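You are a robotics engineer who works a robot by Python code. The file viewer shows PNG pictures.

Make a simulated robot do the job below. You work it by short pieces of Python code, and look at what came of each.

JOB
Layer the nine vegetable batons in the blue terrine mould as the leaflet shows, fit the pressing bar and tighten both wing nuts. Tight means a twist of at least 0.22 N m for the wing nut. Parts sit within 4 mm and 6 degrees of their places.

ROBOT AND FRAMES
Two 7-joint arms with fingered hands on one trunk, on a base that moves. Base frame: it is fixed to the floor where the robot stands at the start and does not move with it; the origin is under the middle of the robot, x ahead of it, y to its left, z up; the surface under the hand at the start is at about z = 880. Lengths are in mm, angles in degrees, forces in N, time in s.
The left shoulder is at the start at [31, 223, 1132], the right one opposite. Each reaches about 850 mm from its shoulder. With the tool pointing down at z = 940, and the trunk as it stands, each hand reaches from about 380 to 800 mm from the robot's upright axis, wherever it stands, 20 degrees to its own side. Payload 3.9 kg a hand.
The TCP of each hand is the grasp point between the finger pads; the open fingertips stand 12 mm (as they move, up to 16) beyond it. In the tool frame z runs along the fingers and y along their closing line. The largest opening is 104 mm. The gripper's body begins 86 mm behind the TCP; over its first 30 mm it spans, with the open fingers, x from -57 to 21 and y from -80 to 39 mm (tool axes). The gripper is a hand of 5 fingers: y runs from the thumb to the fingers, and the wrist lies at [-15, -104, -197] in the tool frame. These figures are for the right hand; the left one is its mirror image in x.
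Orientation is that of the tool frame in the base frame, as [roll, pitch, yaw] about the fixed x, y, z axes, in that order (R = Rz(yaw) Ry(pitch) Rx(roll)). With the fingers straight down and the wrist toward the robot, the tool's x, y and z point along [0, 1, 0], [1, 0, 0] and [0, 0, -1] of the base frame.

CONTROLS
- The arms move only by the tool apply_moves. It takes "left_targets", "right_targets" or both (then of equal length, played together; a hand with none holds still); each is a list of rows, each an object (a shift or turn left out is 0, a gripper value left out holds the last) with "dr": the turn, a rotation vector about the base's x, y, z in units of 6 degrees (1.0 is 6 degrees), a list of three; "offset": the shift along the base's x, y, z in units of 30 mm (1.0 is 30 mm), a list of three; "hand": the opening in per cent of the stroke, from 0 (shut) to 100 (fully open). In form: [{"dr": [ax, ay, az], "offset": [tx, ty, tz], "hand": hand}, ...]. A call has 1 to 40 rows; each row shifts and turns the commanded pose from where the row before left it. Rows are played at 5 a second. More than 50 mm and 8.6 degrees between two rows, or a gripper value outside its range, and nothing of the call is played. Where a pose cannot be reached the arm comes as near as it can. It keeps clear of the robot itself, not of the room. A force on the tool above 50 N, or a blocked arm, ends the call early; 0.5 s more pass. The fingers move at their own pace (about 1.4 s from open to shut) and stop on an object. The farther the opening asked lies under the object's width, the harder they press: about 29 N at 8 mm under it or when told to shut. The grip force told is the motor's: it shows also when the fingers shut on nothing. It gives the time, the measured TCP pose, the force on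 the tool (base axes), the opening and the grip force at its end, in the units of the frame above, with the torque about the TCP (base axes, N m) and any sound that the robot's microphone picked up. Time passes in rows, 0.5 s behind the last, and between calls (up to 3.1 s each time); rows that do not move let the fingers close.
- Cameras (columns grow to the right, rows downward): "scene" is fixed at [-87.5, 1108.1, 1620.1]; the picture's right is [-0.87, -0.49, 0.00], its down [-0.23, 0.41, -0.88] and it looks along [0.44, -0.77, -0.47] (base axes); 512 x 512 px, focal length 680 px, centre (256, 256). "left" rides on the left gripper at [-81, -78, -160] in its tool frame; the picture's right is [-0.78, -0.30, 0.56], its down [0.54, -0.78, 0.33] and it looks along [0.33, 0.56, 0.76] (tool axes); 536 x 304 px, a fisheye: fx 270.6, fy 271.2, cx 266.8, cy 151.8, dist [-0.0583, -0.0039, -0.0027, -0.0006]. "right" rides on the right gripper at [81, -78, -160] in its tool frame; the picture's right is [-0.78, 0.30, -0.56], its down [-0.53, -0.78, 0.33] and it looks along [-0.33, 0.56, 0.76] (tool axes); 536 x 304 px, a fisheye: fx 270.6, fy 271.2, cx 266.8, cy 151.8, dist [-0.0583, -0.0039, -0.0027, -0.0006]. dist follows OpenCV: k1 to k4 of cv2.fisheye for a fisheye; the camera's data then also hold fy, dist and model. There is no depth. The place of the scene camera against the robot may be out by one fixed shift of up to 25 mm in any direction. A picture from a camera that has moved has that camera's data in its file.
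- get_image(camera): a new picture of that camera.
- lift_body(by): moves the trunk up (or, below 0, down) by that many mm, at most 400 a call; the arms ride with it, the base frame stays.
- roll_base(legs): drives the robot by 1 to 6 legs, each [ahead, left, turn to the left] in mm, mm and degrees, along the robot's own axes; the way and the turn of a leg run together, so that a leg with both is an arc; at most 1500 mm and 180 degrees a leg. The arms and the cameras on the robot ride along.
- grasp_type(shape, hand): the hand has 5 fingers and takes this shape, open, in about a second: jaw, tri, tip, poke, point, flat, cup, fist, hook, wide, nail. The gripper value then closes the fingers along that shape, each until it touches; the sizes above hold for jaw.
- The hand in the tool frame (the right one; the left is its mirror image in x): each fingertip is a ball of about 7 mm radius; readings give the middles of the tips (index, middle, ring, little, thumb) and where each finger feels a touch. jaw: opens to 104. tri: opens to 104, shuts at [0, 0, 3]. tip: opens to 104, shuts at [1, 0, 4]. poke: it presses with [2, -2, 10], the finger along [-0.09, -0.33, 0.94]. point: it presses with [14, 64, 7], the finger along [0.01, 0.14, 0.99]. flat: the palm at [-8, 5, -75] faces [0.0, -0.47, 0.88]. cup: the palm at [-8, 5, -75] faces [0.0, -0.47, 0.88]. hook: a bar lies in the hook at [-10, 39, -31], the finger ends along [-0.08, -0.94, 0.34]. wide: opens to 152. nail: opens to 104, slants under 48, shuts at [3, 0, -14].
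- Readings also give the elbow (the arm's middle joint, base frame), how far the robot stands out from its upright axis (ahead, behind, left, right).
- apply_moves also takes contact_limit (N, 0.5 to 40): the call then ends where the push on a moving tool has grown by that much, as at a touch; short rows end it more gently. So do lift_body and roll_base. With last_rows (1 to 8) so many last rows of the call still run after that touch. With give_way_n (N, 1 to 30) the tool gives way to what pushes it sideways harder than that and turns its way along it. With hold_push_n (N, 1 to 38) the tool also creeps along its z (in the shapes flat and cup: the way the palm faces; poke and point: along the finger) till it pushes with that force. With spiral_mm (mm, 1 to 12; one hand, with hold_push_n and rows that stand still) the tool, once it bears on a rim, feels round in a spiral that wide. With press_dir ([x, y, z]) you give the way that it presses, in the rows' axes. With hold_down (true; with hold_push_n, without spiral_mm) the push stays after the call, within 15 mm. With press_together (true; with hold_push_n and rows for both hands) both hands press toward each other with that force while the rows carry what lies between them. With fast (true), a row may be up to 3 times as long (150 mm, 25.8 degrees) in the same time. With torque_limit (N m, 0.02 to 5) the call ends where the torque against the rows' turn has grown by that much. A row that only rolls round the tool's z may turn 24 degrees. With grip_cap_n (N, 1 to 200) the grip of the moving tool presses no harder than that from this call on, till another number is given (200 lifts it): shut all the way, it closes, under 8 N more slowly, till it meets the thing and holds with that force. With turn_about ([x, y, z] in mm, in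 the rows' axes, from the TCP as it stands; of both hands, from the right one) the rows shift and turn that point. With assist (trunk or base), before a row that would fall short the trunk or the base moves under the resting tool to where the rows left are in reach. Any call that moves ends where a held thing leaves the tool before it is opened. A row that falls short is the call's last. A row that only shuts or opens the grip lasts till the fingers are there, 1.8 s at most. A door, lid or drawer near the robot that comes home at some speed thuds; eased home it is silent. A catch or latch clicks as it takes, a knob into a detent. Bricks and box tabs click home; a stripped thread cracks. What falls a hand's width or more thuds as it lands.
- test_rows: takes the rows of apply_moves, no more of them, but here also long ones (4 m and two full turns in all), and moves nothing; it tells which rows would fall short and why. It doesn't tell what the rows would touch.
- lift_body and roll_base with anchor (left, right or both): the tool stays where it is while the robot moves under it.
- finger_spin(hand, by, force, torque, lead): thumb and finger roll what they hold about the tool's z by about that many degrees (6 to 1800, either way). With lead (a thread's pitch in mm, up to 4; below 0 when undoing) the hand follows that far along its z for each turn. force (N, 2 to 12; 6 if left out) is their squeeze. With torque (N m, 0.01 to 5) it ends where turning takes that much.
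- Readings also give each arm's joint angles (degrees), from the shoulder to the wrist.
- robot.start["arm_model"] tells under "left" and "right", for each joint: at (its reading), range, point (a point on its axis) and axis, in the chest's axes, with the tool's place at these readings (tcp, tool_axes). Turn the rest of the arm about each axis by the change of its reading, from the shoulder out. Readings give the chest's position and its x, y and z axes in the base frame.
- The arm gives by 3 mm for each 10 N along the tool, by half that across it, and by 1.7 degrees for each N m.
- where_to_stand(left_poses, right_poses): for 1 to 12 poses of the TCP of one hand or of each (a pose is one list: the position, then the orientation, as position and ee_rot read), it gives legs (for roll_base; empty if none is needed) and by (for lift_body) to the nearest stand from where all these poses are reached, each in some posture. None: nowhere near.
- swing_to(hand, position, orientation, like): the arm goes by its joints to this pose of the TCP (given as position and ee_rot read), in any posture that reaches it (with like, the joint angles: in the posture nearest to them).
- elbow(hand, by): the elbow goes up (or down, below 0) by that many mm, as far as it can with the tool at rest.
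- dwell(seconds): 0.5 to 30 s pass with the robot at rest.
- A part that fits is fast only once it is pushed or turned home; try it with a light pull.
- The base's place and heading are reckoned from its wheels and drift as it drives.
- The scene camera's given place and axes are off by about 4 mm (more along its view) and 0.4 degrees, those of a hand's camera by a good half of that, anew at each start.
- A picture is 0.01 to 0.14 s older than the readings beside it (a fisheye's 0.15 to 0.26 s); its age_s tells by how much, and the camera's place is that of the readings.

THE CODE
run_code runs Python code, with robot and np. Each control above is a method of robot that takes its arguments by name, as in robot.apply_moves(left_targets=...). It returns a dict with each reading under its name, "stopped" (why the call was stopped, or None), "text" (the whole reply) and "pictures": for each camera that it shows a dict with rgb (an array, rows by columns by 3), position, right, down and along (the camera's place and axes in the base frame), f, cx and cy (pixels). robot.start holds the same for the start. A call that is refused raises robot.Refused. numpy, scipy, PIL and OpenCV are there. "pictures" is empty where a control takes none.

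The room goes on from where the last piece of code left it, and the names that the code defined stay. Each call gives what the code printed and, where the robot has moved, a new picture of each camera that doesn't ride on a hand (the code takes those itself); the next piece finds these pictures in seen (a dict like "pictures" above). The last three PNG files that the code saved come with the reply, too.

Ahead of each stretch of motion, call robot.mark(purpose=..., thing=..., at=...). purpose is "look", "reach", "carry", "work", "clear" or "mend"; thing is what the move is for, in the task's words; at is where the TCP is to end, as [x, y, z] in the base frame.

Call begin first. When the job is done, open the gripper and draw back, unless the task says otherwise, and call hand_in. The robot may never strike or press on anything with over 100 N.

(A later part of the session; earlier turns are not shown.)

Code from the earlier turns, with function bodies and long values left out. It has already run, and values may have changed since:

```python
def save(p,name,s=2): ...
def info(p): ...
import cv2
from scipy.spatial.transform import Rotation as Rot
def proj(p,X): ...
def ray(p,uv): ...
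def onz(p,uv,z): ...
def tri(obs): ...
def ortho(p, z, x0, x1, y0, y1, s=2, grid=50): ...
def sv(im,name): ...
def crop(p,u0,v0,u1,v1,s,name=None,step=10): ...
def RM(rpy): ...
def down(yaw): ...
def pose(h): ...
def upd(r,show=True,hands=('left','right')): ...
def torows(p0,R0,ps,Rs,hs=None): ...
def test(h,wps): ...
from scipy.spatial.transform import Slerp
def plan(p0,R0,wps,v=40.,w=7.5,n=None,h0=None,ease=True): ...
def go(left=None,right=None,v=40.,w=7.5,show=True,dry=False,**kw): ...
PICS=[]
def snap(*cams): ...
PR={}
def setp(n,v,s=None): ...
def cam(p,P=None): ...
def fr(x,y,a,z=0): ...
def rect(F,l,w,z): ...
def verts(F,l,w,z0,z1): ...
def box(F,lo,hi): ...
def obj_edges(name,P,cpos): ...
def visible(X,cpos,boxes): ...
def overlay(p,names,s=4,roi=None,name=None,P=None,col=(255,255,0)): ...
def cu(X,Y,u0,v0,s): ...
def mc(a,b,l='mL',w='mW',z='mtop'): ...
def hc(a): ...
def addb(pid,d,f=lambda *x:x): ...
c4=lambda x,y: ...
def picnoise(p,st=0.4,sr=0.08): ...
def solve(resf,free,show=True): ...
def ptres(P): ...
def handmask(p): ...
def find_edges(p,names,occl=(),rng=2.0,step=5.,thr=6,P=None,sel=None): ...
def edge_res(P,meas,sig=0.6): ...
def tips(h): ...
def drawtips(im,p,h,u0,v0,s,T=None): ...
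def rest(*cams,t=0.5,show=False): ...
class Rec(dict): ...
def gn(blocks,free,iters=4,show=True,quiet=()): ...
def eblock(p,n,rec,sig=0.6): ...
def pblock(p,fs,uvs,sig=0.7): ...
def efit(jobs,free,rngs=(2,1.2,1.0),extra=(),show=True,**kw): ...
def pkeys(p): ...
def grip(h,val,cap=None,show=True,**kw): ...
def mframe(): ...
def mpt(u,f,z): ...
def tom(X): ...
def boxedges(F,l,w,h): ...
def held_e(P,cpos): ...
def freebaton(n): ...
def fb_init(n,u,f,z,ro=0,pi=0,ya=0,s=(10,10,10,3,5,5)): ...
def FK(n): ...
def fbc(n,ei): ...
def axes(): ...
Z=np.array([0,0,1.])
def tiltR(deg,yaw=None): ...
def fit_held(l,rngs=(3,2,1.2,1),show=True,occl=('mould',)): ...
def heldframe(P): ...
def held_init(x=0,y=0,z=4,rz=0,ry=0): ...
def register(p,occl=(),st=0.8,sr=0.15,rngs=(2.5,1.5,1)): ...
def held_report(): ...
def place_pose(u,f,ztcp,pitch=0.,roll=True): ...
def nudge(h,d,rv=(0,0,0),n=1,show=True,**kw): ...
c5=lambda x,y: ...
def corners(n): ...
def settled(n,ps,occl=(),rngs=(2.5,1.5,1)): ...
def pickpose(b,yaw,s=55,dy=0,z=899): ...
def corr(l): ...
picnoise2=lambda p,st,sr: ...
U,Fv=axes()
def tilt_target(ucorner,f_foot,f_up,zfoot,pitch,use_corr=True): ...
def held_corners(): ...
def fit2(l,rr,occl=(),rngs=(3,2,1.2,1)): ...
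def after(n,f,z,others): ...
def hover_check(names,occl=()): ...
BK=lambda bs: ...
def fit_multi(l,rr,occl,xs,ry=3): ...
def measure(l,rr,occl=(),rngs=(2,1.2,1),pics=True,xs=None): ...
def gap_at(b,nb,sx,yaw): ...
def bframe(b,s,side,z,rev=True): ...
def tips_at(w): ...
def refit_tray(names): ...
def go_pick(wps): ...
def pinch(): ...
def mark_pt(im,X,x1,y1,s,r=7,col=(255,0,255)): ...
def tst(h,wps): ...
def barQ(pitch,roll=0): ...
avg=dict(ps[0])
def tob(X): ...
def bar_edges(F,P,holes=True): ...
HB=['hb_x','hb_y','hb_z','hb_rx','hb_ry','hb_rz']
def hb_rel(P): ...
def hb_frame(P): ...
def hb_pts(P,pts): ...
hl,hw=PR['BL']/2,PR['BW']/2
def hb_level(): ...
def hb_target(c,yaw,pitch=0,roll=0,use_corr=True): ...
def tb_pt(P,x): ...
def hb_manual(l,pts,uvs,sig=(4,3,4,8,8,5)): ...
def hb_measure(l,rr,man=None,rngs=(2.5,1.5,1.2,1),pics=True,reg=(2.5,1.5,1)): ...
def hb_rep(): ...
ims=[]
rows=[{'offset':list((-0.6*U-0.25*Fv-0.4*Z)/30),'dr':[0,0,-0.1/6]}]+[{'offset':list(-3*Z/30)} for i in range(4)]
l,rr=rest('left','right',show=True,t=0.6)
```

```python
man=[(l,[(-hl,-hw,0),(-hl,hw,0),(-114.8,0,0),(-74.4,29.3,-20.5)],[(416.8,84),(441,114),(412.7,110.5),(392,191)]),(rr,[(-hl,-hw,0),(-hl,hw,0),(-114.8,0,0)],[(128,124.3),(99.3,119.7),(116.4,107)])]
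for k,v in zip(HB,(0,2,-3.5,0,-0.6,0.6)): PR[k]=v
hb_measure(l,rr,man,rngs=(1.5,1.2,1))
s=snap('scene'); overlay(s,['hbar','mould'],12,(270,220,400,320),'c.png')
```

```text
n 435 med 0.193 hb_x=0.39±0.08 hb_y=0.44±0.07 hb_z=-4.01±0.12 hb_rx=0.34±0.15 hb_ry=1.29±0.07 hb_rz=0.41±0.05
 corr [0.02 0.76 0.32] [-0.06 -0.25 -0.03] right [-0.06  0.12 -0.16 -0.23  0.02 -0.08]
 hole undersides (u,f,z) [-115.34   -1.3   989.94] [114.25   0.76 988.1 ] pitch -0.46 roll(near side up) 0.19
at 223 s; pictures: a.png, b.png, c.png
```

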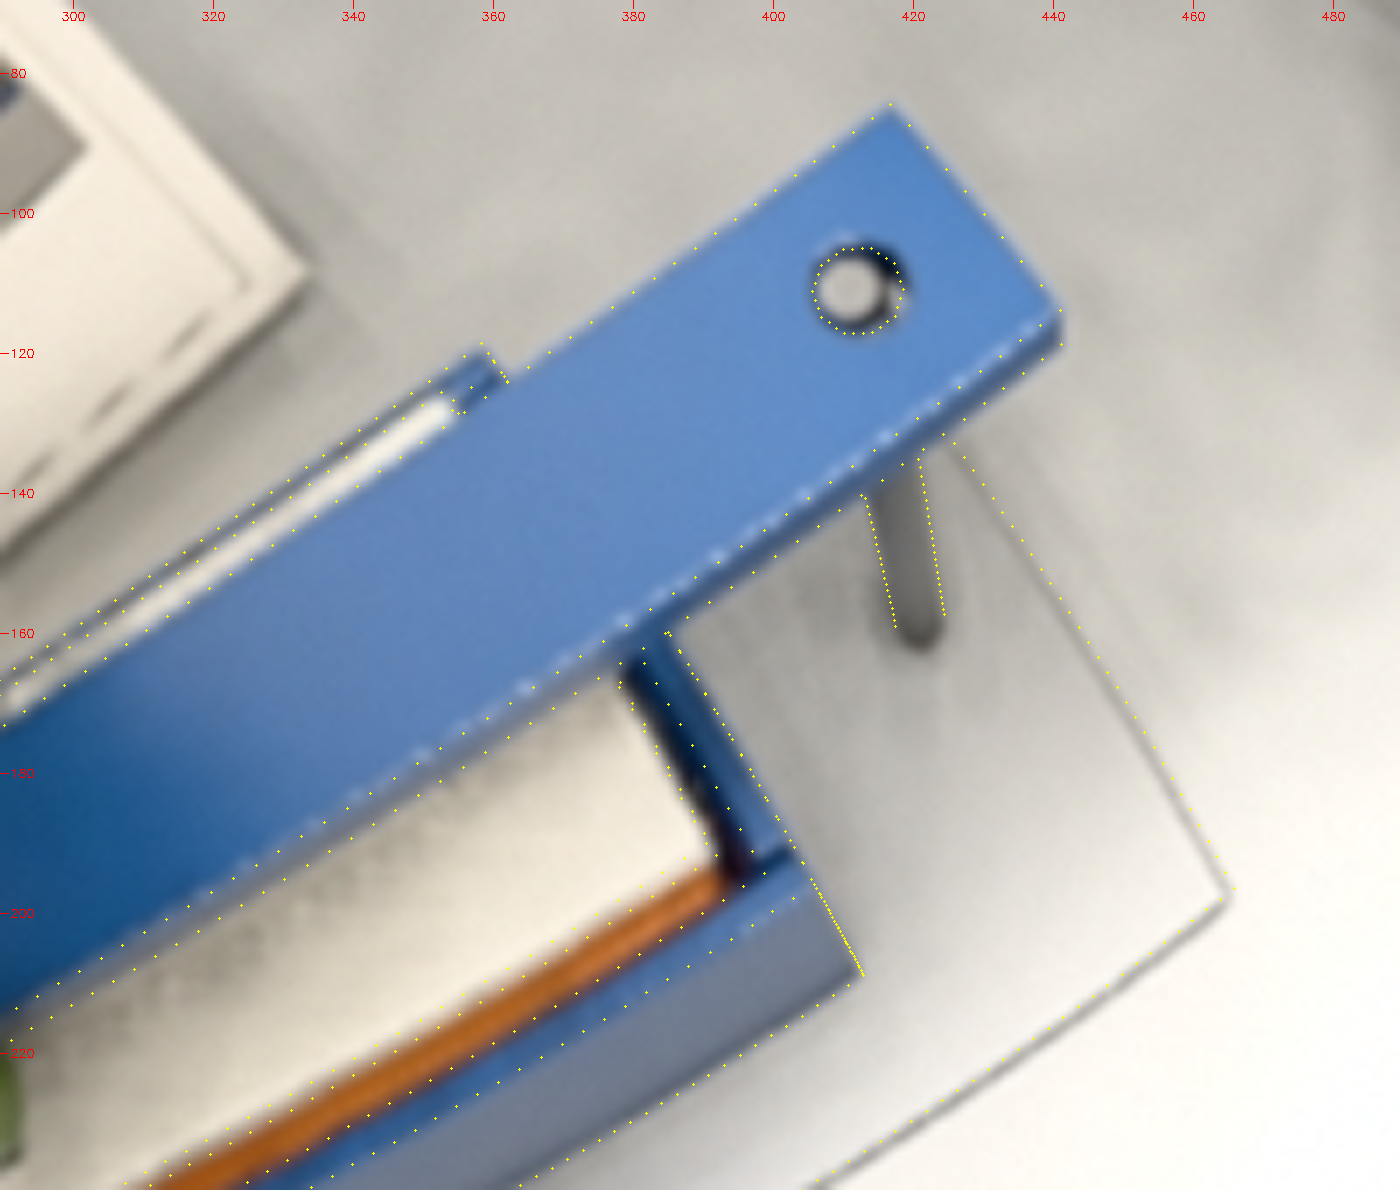

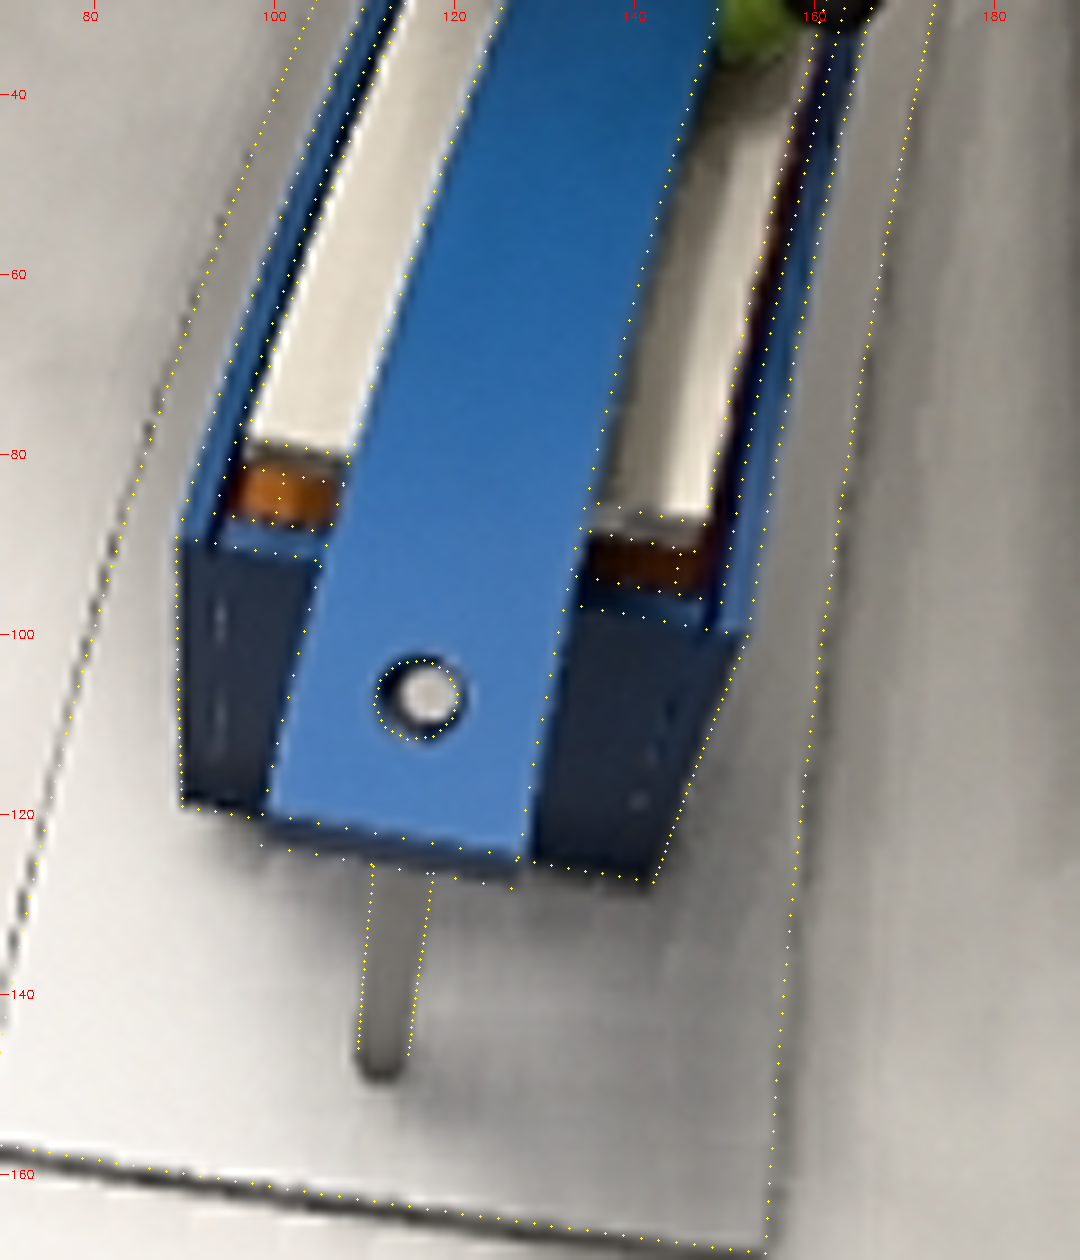

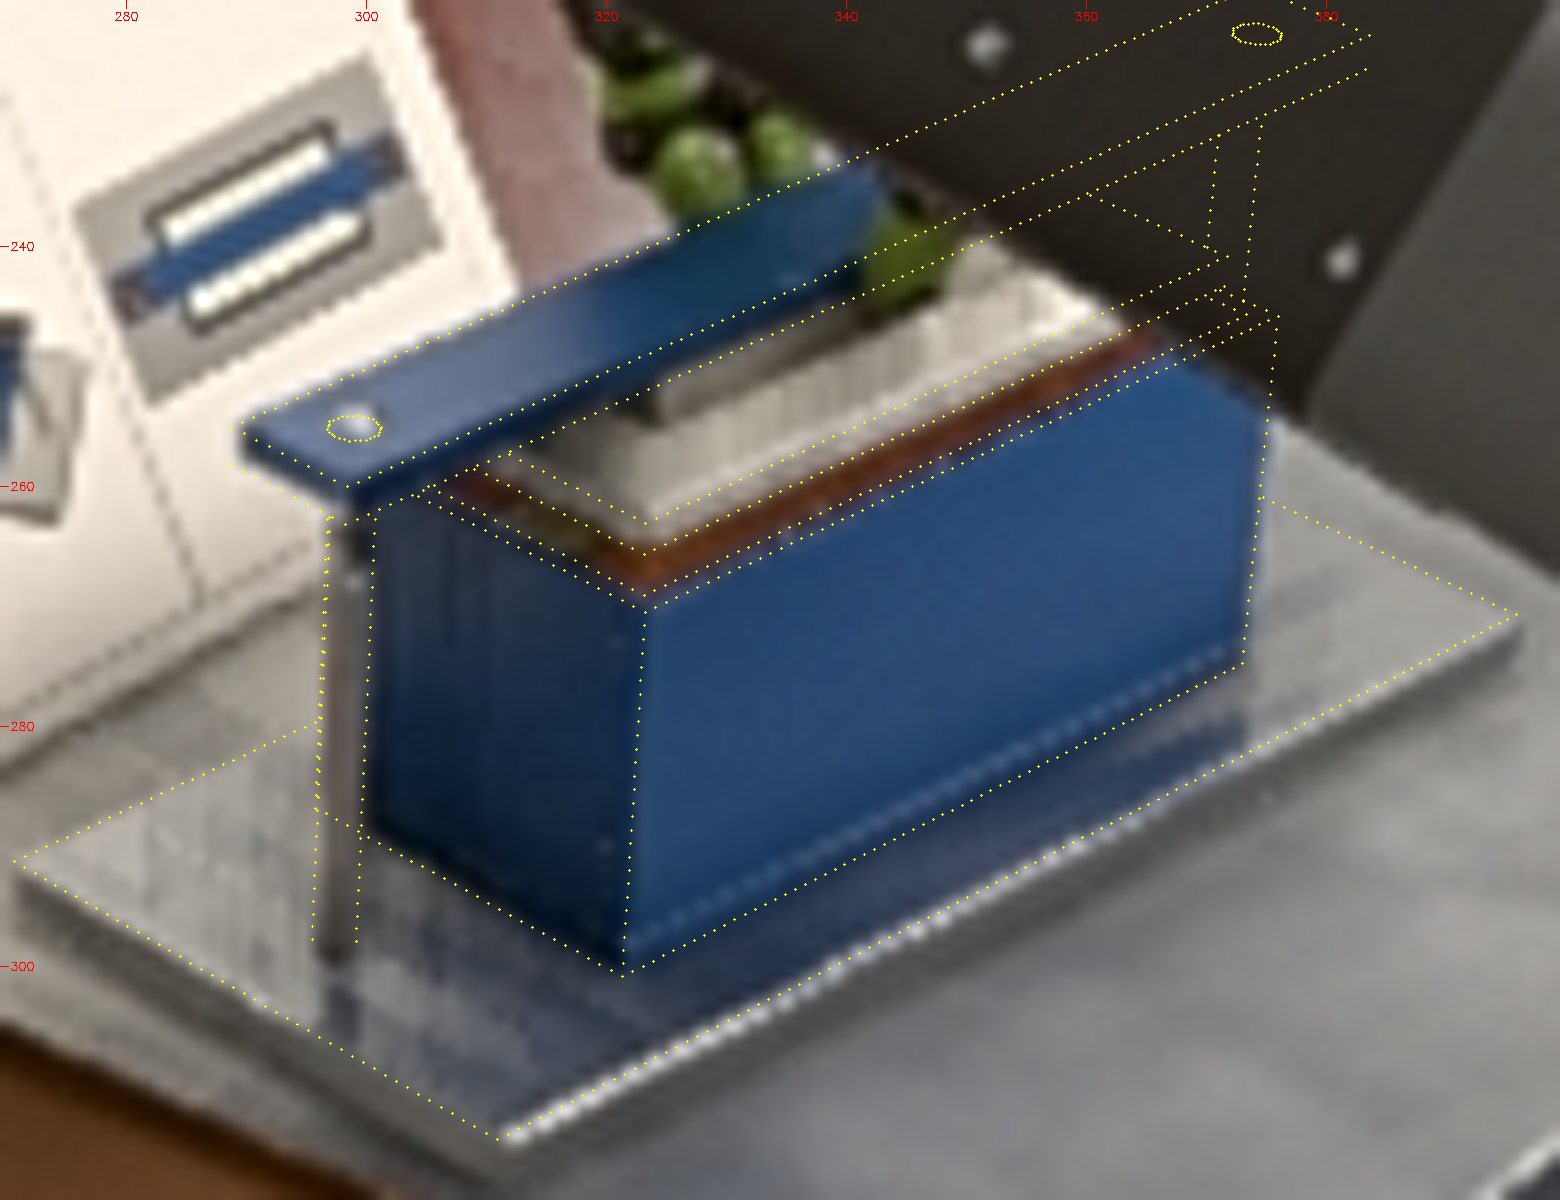

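```python
rows=[{'offset':list((0.9*U+0.6*Fv-1.0*Z)/30),'dr':[0,0,0.5/6]}]+[{'offset':list(-3.2*Z/30)} for i in range(4)]
r=upd(robot.apply_moves(left_targets=rows,contact_limit=7),hands=('left',))
l,rr=rest('left','right',show=True,t=0.6)
hb_measure(l,rr,rngs=(3.5,2,1.2,1))
```

```text
t 223.9 stopped: None
  left [394.2, -77.3, 986.8] [180.0, -1.1, 70.9] F [0.2, 1.2, 3.1] M [-0.03, -0.01, 0.03] gap 18.4 grip 27.9
   left_touch [[-8.6, 13.5, 3.8], [9.5, 13.3, 5.1], None, None, [0.0, -14.3, 3.3]]
   left joints allow a turn about the tool's z of [220.0, -110.0]
t 224.5 stopped: None
  left [394.2, -77.4, 986.7] [180.0, -1.1, 70.9] F [0.5, 1.0, 2.6] M [-0.02, -0.03, 0.03] gap 18.4 grip 28.0
  right [430.7, -297.1, 1053.2] [180.0, -0.3, 134.9] F [0.5, -0.4, 0.5] M [0.0, 0.01, 0.0] gap 103.9 grip 0.1
   left_mean force [0.33, 0.9, 3.11]
   left_touch [[-8.7, 12.8, 4.2], [10.2, 13.3, 4.8], None, None, [0.2, -14.0, 2.6]]
   right_mean force [-0.14, 0.34, 0.11]
n 497 med 0.209 hb_x=-1.26±0.08 hb_y=0.91±0.06 hb_z=-2.94±0.14 hb_rx=-0.37±0.15 hb_ry=0.47±0.10 hb_rz=0.23±0.04
 corr [0.38 1.68 0.29] [-0.03 -0.19 -0.03] right [-0.14  0.33  0.07 -0.2   0.   -0.07]
 hole undersides (u,f,z) [-114.42    0.15  979.01] [115.17   0.55 980.45] pitch 0.36 roll(near side up) -0.56
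at 225 s; pictures: scene, a.png, b.png
```

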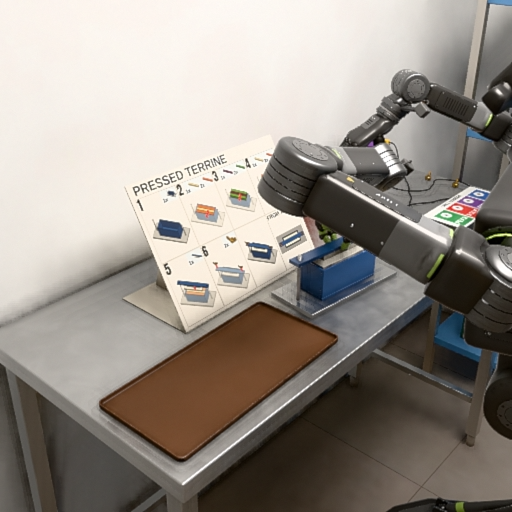

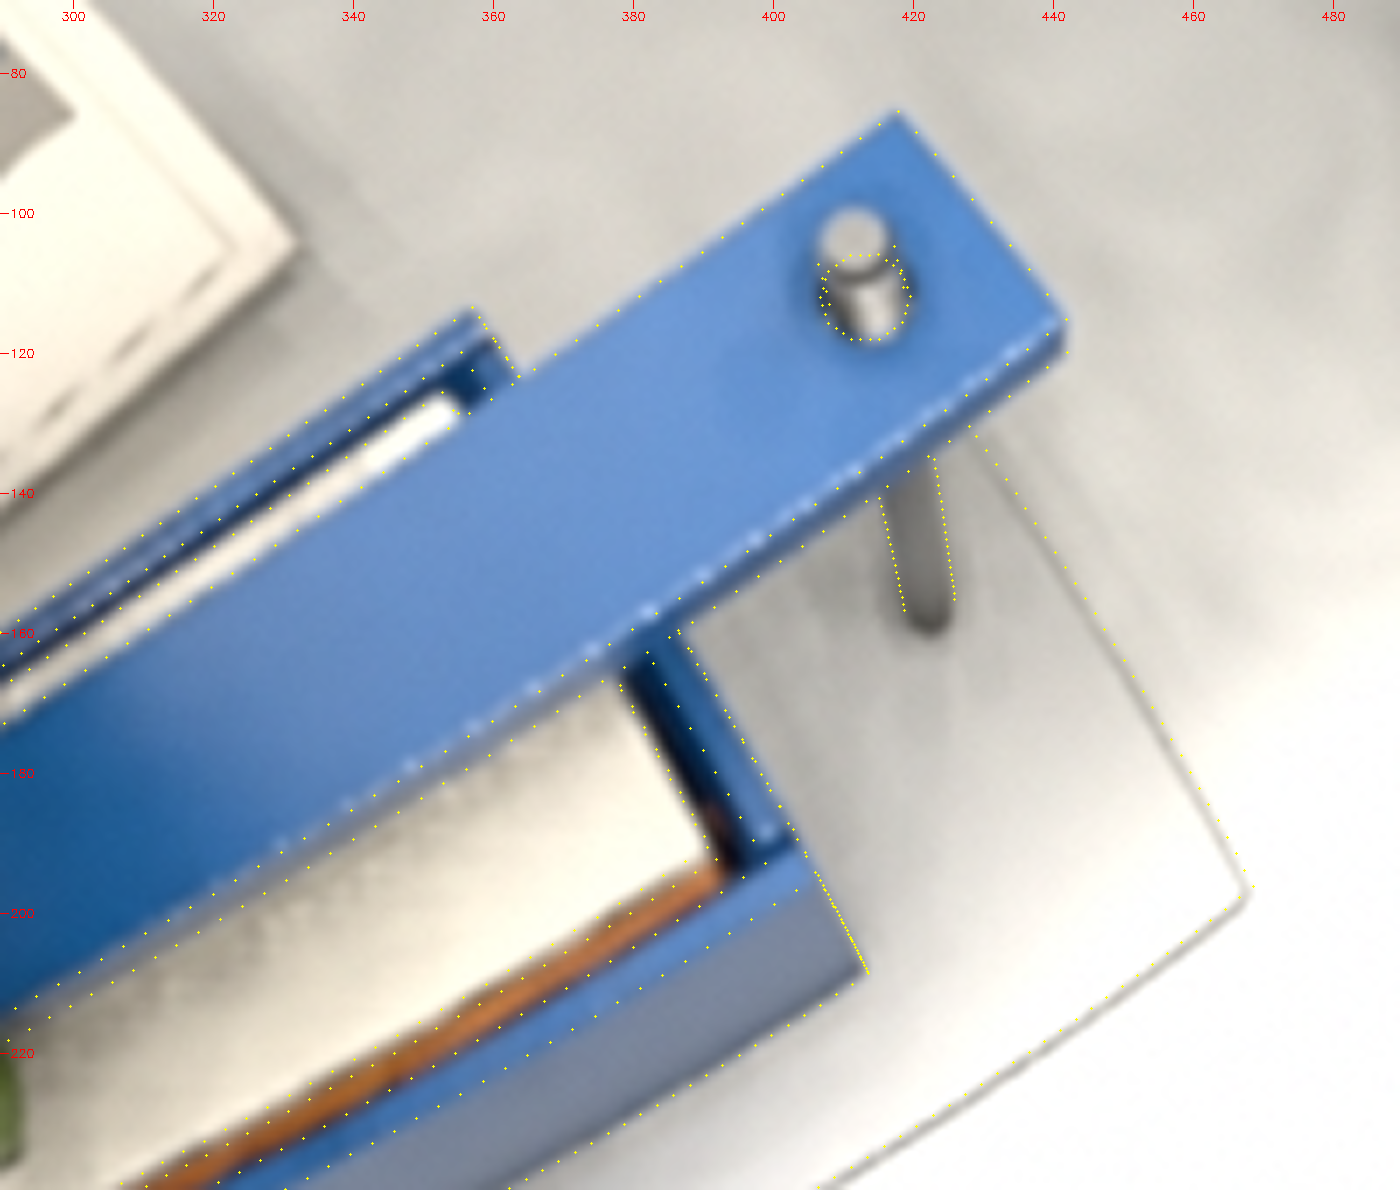

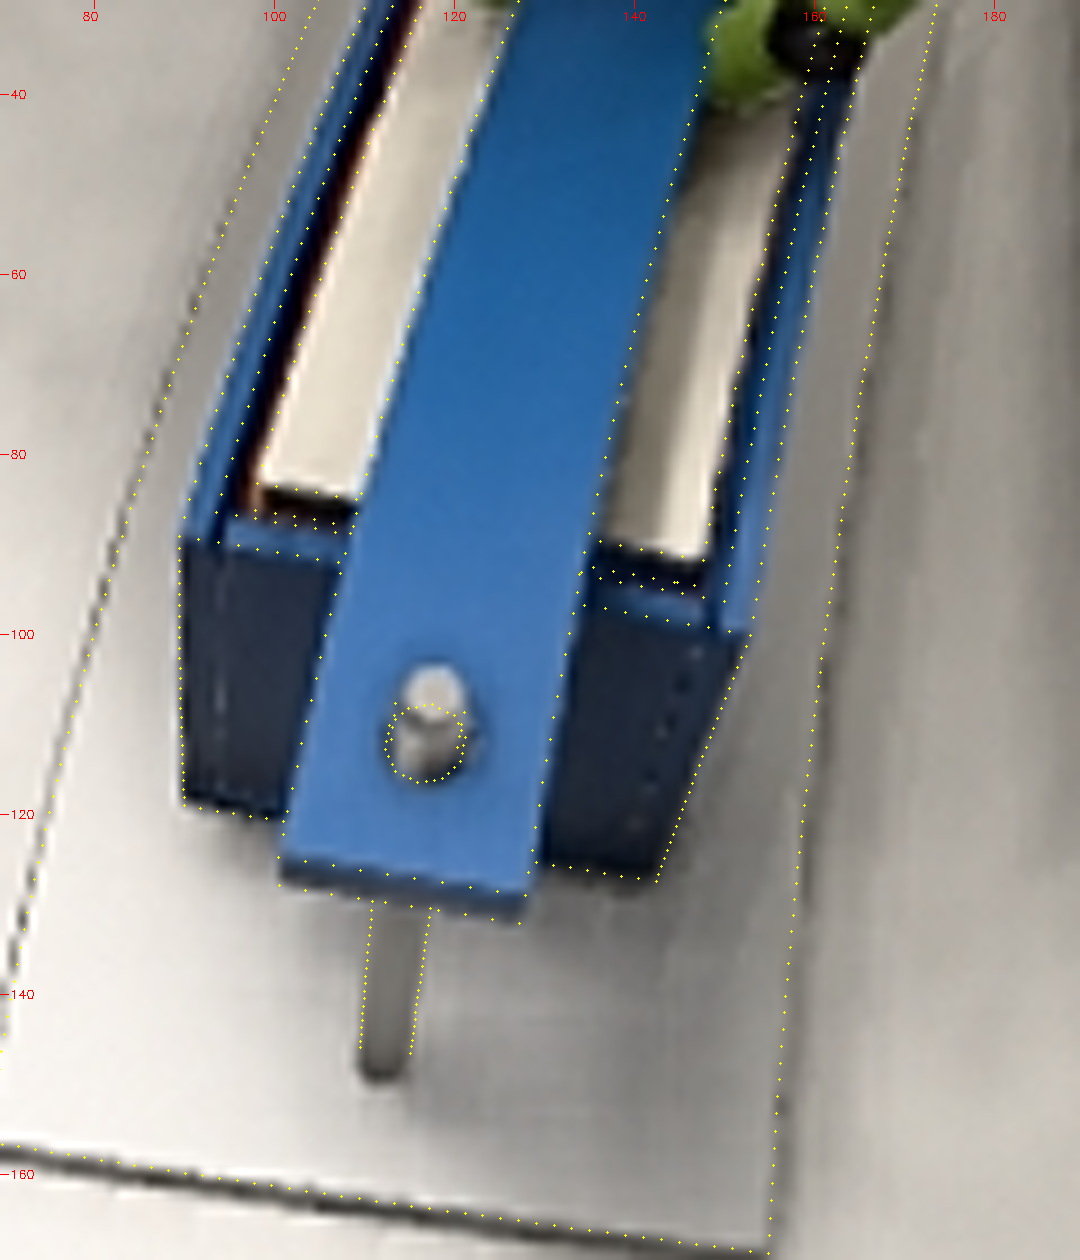

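```python
BARZ=986.5
crop(avg,395,155,485,215,16,'a.png')
q=cam(avg)
for uv in((428,180),(455.5,186.5)): print(onz(q,uv,884))
N0=[onz(q,uv,884) for uv in((428,180),(455.5,186.5))]
for p in PICS:
    if p['cam']=='right' and (p['id']<20 or p['id']==PICS[-1]['id'] or p is rr): print(p['id'],proj(cam(p),N0).round(),p['position'].round())
save(rr,'b.png',3); save(PICS[2],'c.png',3)
```

```text
[ 398.07 -774.84  884.  ]
[ 314.22 -765.89  884.  ]
2 [[370. 319.]
 [361. 342.]] [ 349.  -16. 1384.]
4 [[288. 438.]
 [252. 452.]] [ 320. -295. 1214.]
9 [[288. 438.]
 [251. 452.]] [ 320. -295. 1214.]
11 [[288. 438.]
 [252. 452.]] [ 320. -295. 1214.]
16 [[287. 437.]
 [251. 452.]] [ 321. -295. 1214.]
19 [[288. 438.]
 [251. 453.]] [ 321. -295. 1214.]
142 [[287. 438.]
 [251. 452.]] [ 320. -295. 1214.]
at 225 s; pictures: a.png, b.png, c.png
```

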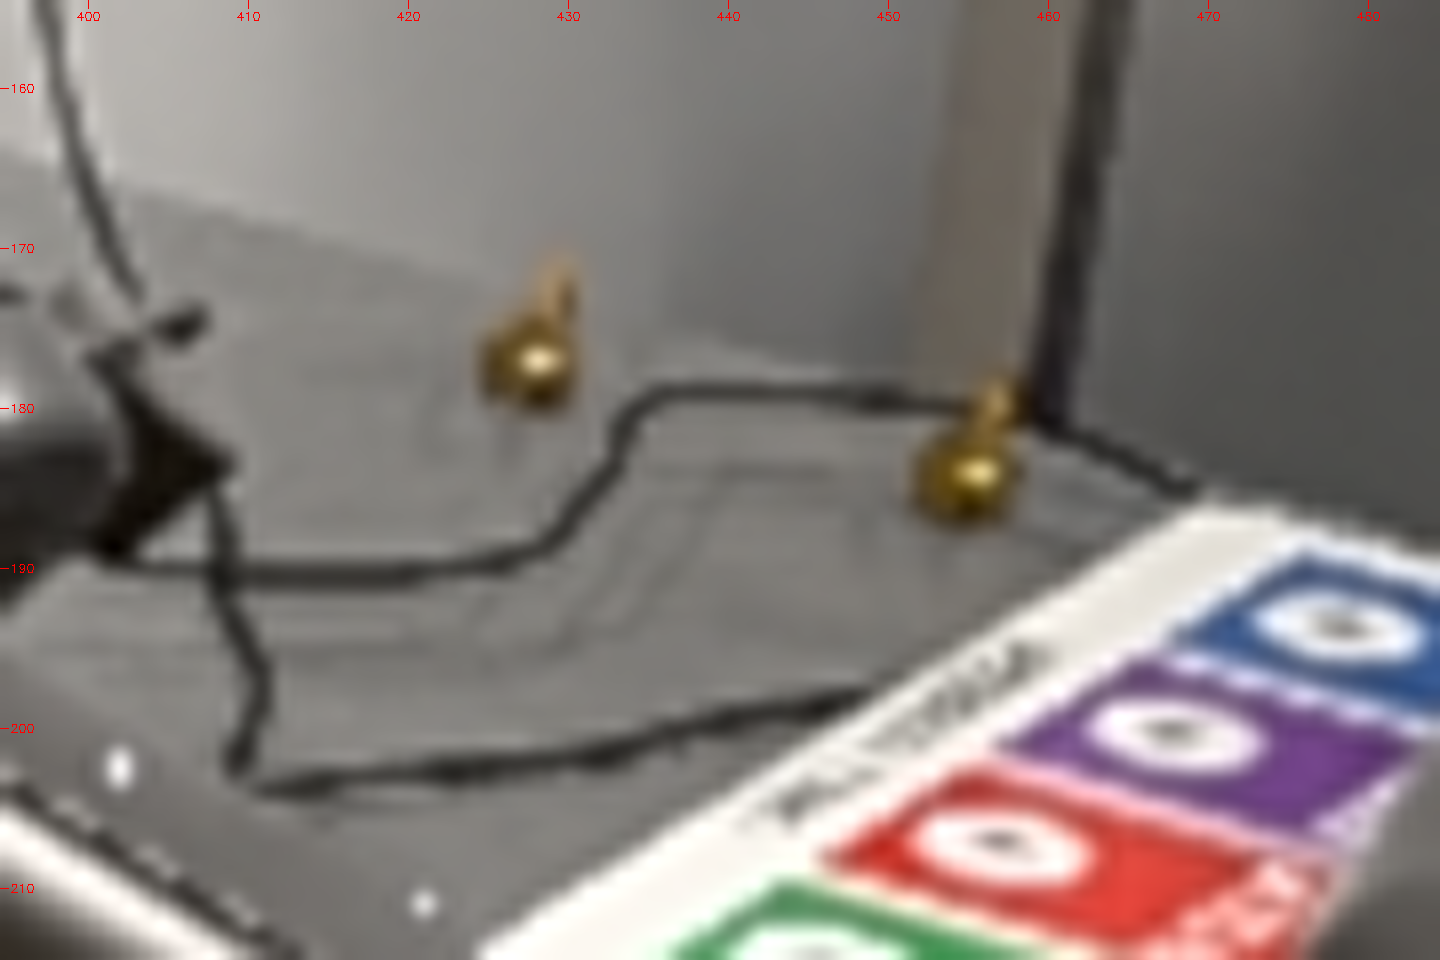

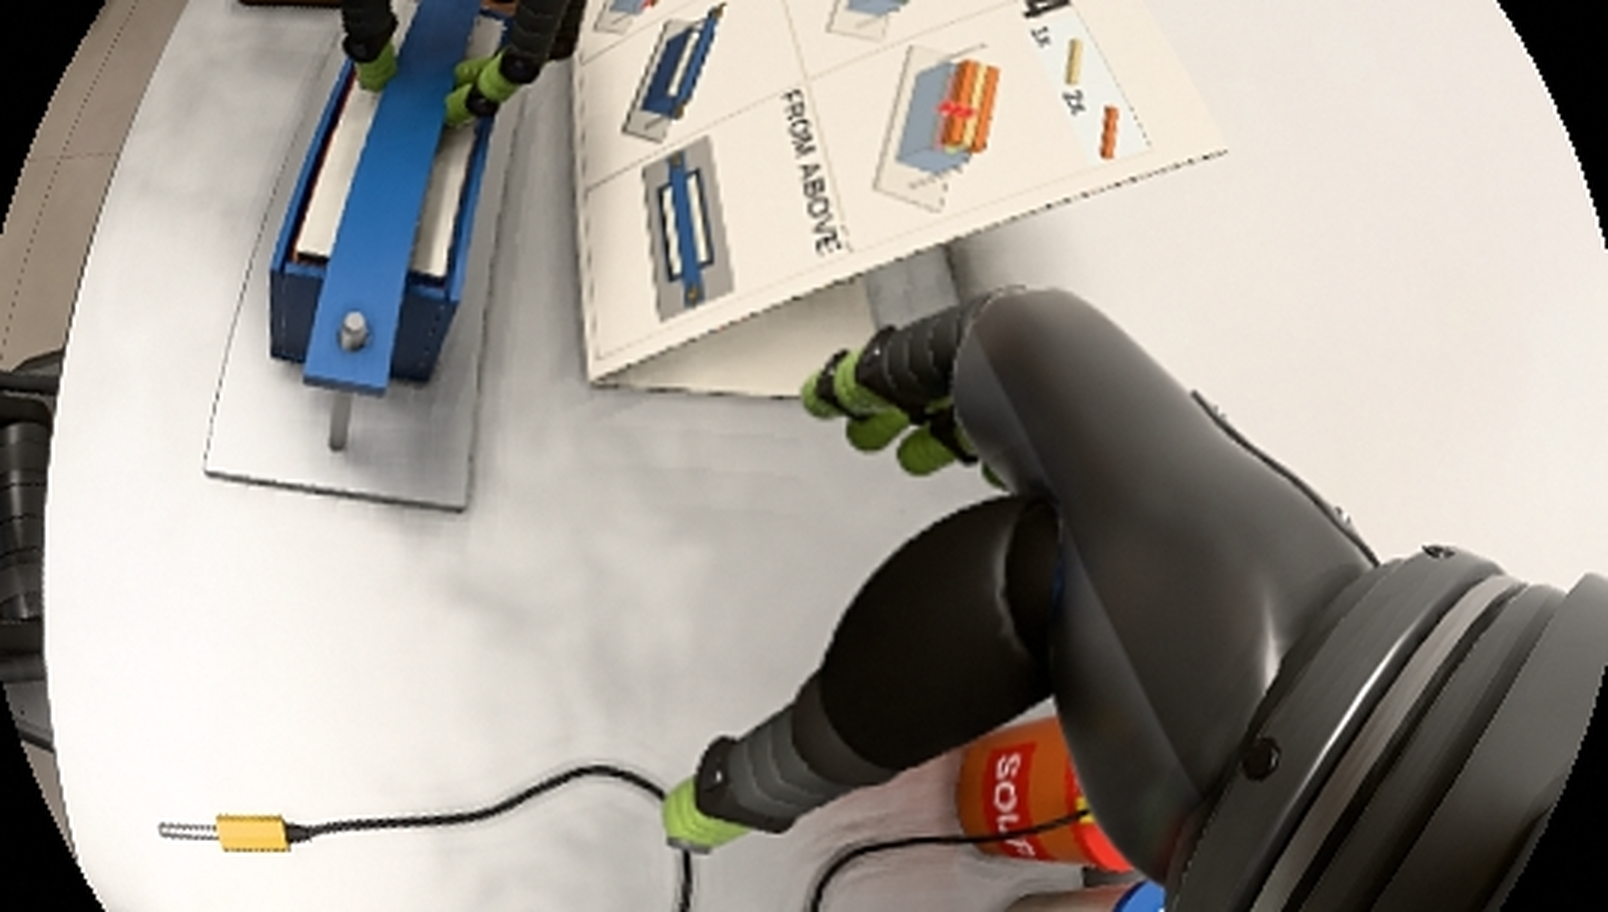

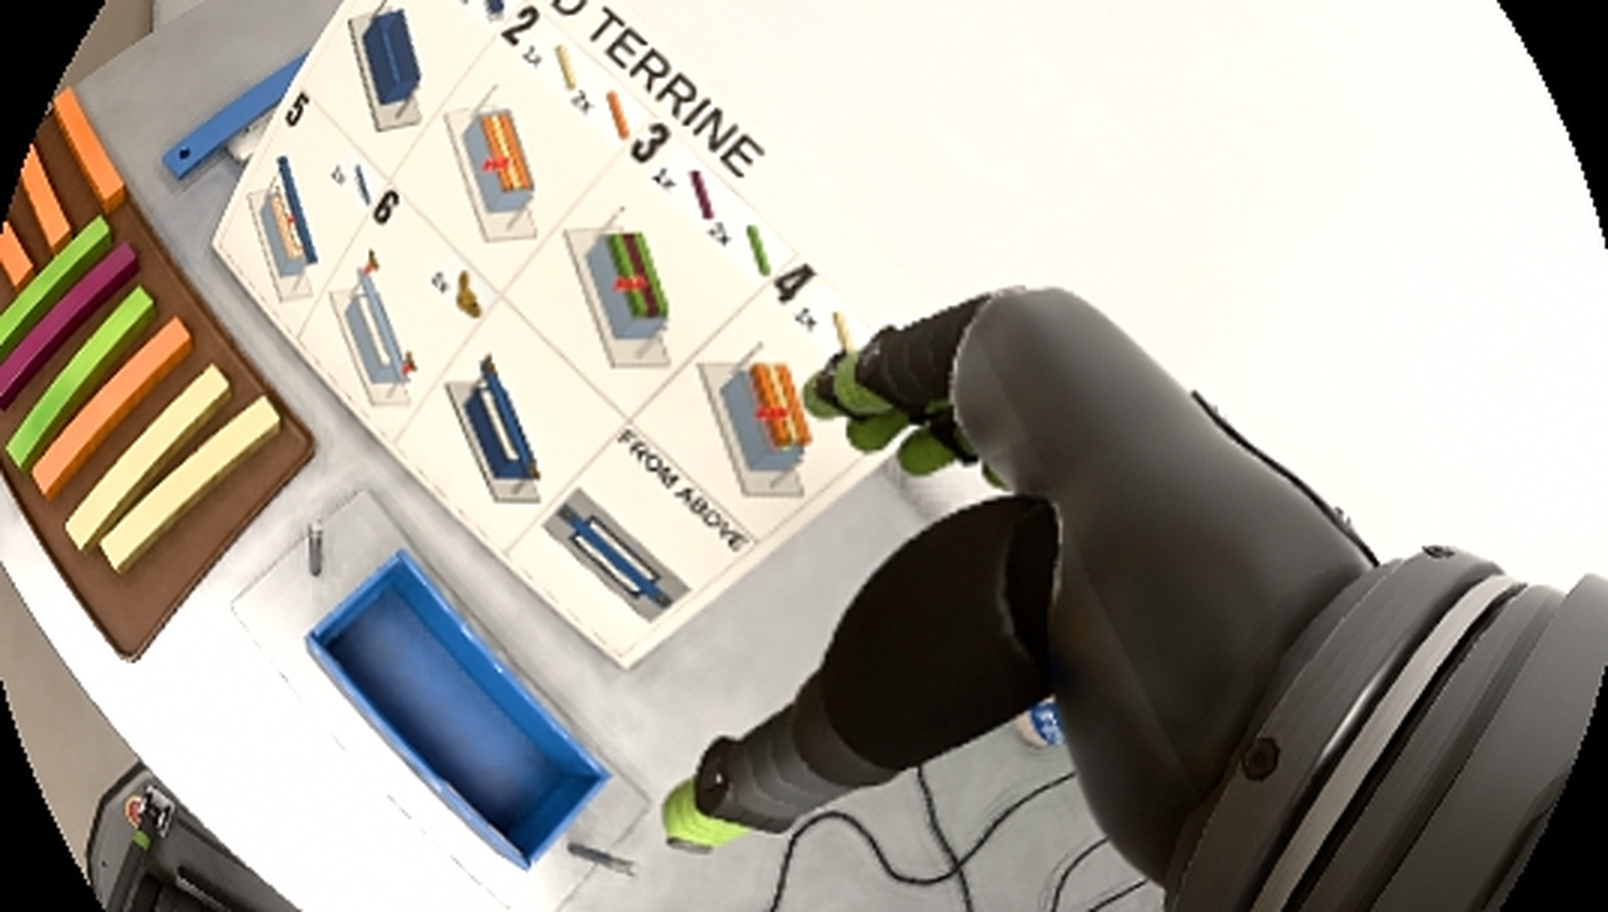

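```python
print('shelf post',onz(q,(428,372),0),'table leg',onz(q,(468,445),0),'table end',onz(q,(436,175.5),882),onz(q,(400,164),882))
for uv,z in(((352,151),990),((378,143),990),((385,185),884),((410,202),884),((470,186),925),((425,216),925)): print(uv,onz(q,uv,z).round())
def camview(h,p,Q,X):
    ref=[x for x in PICS if x['cam']==h][-1]; p0,Q0=ref['tcp']; qq=cam(dict(ref,id=-1)); D=Q*Q0.inv(); qq=dict(qq)
    qq['position']=p+D.apply(qq['position']-p0)
    for k in('right','down','along'): qq[k]=D.apply(qq[k])
    return proj(qq,X).round(),qq['position'].round()
S1=mpt(PR['sD'],0,997); S2=mpt(-PR['sD'],0,997)
def obsQ(roll,yaw=71): return Rot.from_rotvec(-U*np.radians(roll)*-1*-1)*down(yaw)
for roll in(25,-25):
    Q=Rot.from_rotvec(U*np.radians(roll))*down(60); p=mpt(105,5,1040)
    print(roll,Q.apply([0,0,1]).round(2),camview('left',p,Q,[S2,S1]),tst('left',[(pose('left')[0]+[0,0,40],pose('left')[1]),(p,Q)])[:100])
for N,yaw in((N0[1],82),(N0[0],84),(N0[0],70)):
    print(yaw,tst('right',[([380,-520,1045],down(105)),(N+[0,0,70],down(yaw)),(N+[0,0,8],down(yaw))])[:260])
for S in(S2,S1):
    for y0 in(320,290,270,240):
        ys=list(np.linspace(135,y0,5))+list(np.linspace(y0,60,8))
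        print(y0,tst('right',[(S+[0,0,50],down(y)) for y in ys[:5]]+[(S+[0,0,12],down(y)) for y in ys[5:]])[:200].replace('\n',' '))
```

```text
shelf post [  366.55 -1052.88     0.  ] table leg [ 133.45 -733.28    0.  ] table end [ 389.18 -827.89  882.  ] [ 515.17 -867.27  882.  ]
(352, 151) [ 581. -613.  990.]
(378, 143) [ 542. -716.  990.]
(385, 185) [ 495. -673.  884.]
(410, 202) [ 393. -591.  884.]
(470, 186) [ 259. -687.  925.]
(425, 216) [ 308. -432.  925.]
25 [-0.4   0.14 -0.91] (array([[455.,  39.],
       [283., 208.]]), array([ 399.,  -37., 1222.])) every row is in reach
left fingertips at the last pose, as now bent (base frame): [[440.0, 6.0, 1026
-25 [ 0.4  -0.14 -0.91] (array([[484.,  56.],
       [301., 241.]]), array([ 272.,    7., 1146.])) every row is in reach
left fingertips at the last pose, as now bent (base frame): [[443.0, 5.0, 1039
82 every row is in reach
right fingertips at the last pose, as now bent (base frame): [[372.0, -767.0, 889.0], [371.0, -784.0, 888.0], [369.0, -801.0, 892.0], [365.0, -815.0, 911.0], [256.0, -756.0, 890.0]]
84 every row is in reach
right fingertips at the last pose, as now bent (base frame): [[456.0, -774.0, 889.0], [456.0, -791.0, 888.0], [454.0, -808.0, 892.0], [450.0, -822.0, 911.0], [339.0, -767.0, 890.0]]
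70 every row is in reach
right fingertips at the last pose, as now bent (base frame): [[455.0, -788.0, 889.0], [450.0, -804.0, 888.0], [444.0, -820.0, 892.0], [437.0, -833.0, 911.0], [343.0, -753.0, 890.0]]
320 every row is in reach right fingertips at the last pose, as now bent (base frame): [[410.0, -208.0, 1006.0], [402.0, -224.0, 1005.0], [394.0, -238.0, 1009.0], [385.0, -250.0, 1028.0], [306.0, -155.0, 
290 every row is in reach right fingertips at the last pose, as now bent (base frame): [[410.0, -208.0, 1006.0], [402.0, -224.0, 1005.0], [394.0, -238.0, 1009.0], [385.0, -250.0, 1028.0], [306.0, -155.0, 
270 every row is in reach right fingertips at the last pose, as now bent (base frame): [[410.0, -208.0, 1006.0], [402.0, -224.0, 1005.0], [394.0, -238.0, 1009.0], [385.0, -250.0, 1028.0], [306.0, -155.0, 
240 every row is in reach right fingertips at the last pose, as now bent (base frame): [[410.0, -208.0, 1006.0], [402.0, -224.0, 1005.0], [394.0, -238.0, 1009.0], [385.0, -250.0, 1028.0], [306.0, -155.0, 
320 right hand would fall short: row 5, 11, 12, 13 (row 5: joint 6, 7 at its end (1 is at the shoulder); short by 1.0 mm and 4.0 degrees; the last pose is in reach with the trunk moved by -200.0 mm; with 
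290 right hand would fall short: row 11, 12, 13 (row 11: the arm would meet the other arm; short by 0.0 mm and 16.0 degrees; the last pose is in reach with the trunk moved by -200.0 mm; with assist the ro
270 right hand would fall short: row 11, 12, 13 (row 11: the arm would meet the other arm; short by 0.0 mm and 22.0 degrees; the last pose is in reach with the trunk moved by -200.0 mm; with assist the ro
240 right hand would fall short: row 10, 11, 12, 13 (row 10: the arm would meet the other arm; short by 0.0 mm and 4.0 degrees; the last pose is in reach with the trunk moved by -200.0 mm; with assist the
at 225 s; pictures: scene
```

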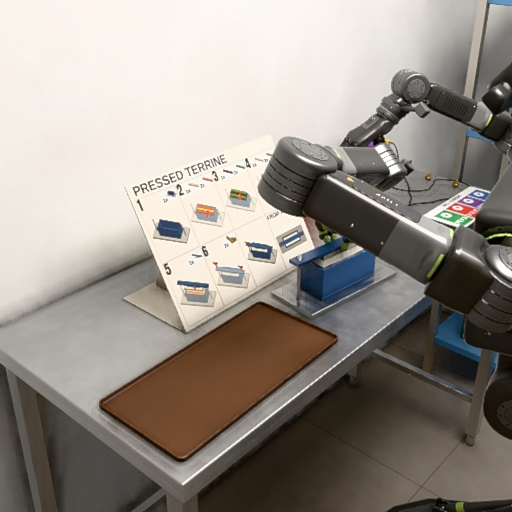

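```python
for yaw in(50,40,30):
    Q=Rot.from_rotvec(U*np.radians(-22))*down(yaw); p=mpt(105,-10,1040)
    print(yaw,camview('left',p,Q,[S2,S2+[0,0,30],S1]))
Qo=Rot.from_rotvec(U*np.radians(-22))*down(42); po=mpt(105,-10,1040)
robot.mark(purpose='clear',thing='pressing bar',at=list(po))
r=grip('left',42)
p0,Q0=pose('left')
r=go(left=[(p0+[0,0,30],Q0),(mpt(45,-4,1038),Slerp([0,1],Rot.concatenate([Q0,Qo]))(0.5)),(po,Qo)],v=35)
hov=N0[1]+[0,0,66]
robot.mark(purpose='reach',thing='wing nut',at=list(N0[1]+[0,0,8]))
r=upd(robot.grasp_type(shape='tri',hand='right'),hands=('right',))
r=go(right=[([385,-480,1050],down(112),38),([328,-700,1010],down(88)),(hov,down(82))],v=45)
print(r['right_elbow'],r['right_joint angles'],r['right_fingertips'])
l,rr=rest('left','right',t=0.6)
save(rr,'a.png',3); save(l,'b.png',3)
```

```text
50 (array([[440.,  33.],
       [427.,   9.],
       [297., 227.]]), array([ 260.,   28., 1150.]))
40 (array([[408.,  21.],
       [392.,   0.],
       [300., 227.]]), array([ 259.,   47., 1148.]))
30 (array([[376.,  16.],
       [359.,  -2.],
       [302., 227.]]), array([ 262.,   66., 1146.]))
t 227.1 stopped: None
  left [395.0, -76.9, 986.1] [-179.9, -1.2, 70.9] F [-1.0, -0.5, 0.5] M [0.0, -0.01, -0.03] gap 43.4 grip 0.0
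   left_mean force [-0.11, -0.04, -0.56]
   right_mean force [0.0, 0.1, -0.21]
   left joints allow a turn about the tool's z of [220.0, -110.0]
  tips [[-8.5, 28.5, 3.5], [9.5, 30.0, 4.2], [25.5, -7.0, -56.2], [35.2, -8.5, -62.8], [0.2, -30.3, 3.4]]
t 228.9 stopped: None
  left [416.1, 25.1, 1037.4] [160.7, -10.4, 43.8] F [-1.1, 0.7, 1.2] M [0.03, 0.04, 0.0] gap 43.4 grip 0.0
   left joints allow a turn about the tool's z of [20.0, -110.0]
t 229.8 stopped: None
  right [430.6, -297.2, 1053.4] [180.0, -0.3, 134.9] F [0.3, 0.0, 0.2] M [0.03, 0.02, -0.03] gap 101.8 grip 0.0
t 233.6 stopped: None
  right [315.5, -764.4, 948.4] [-179.9, 0.1, 82.1] F [-0.3, -0.2, 0.0] M [-0.03, 0.0, 0.03] gap 40.2 grip 0.0
   right joints allow a turn about the tool's z of [150.0, -30.0]
[-4.3, -548.6, 1149.8] [75.0, 100.4, -74.6, 59.2, 116.9, -58.5, -39.5] [[8.3, 26.4, 3.7], [-8.6, 27.4, 3.8], [-25.5, -6.8, -55.1], [-35.8, -8.7, -60.8], [0.2, -27.5, 3.3]]
at 234 s; pictures: scene, a.png, b.png
```

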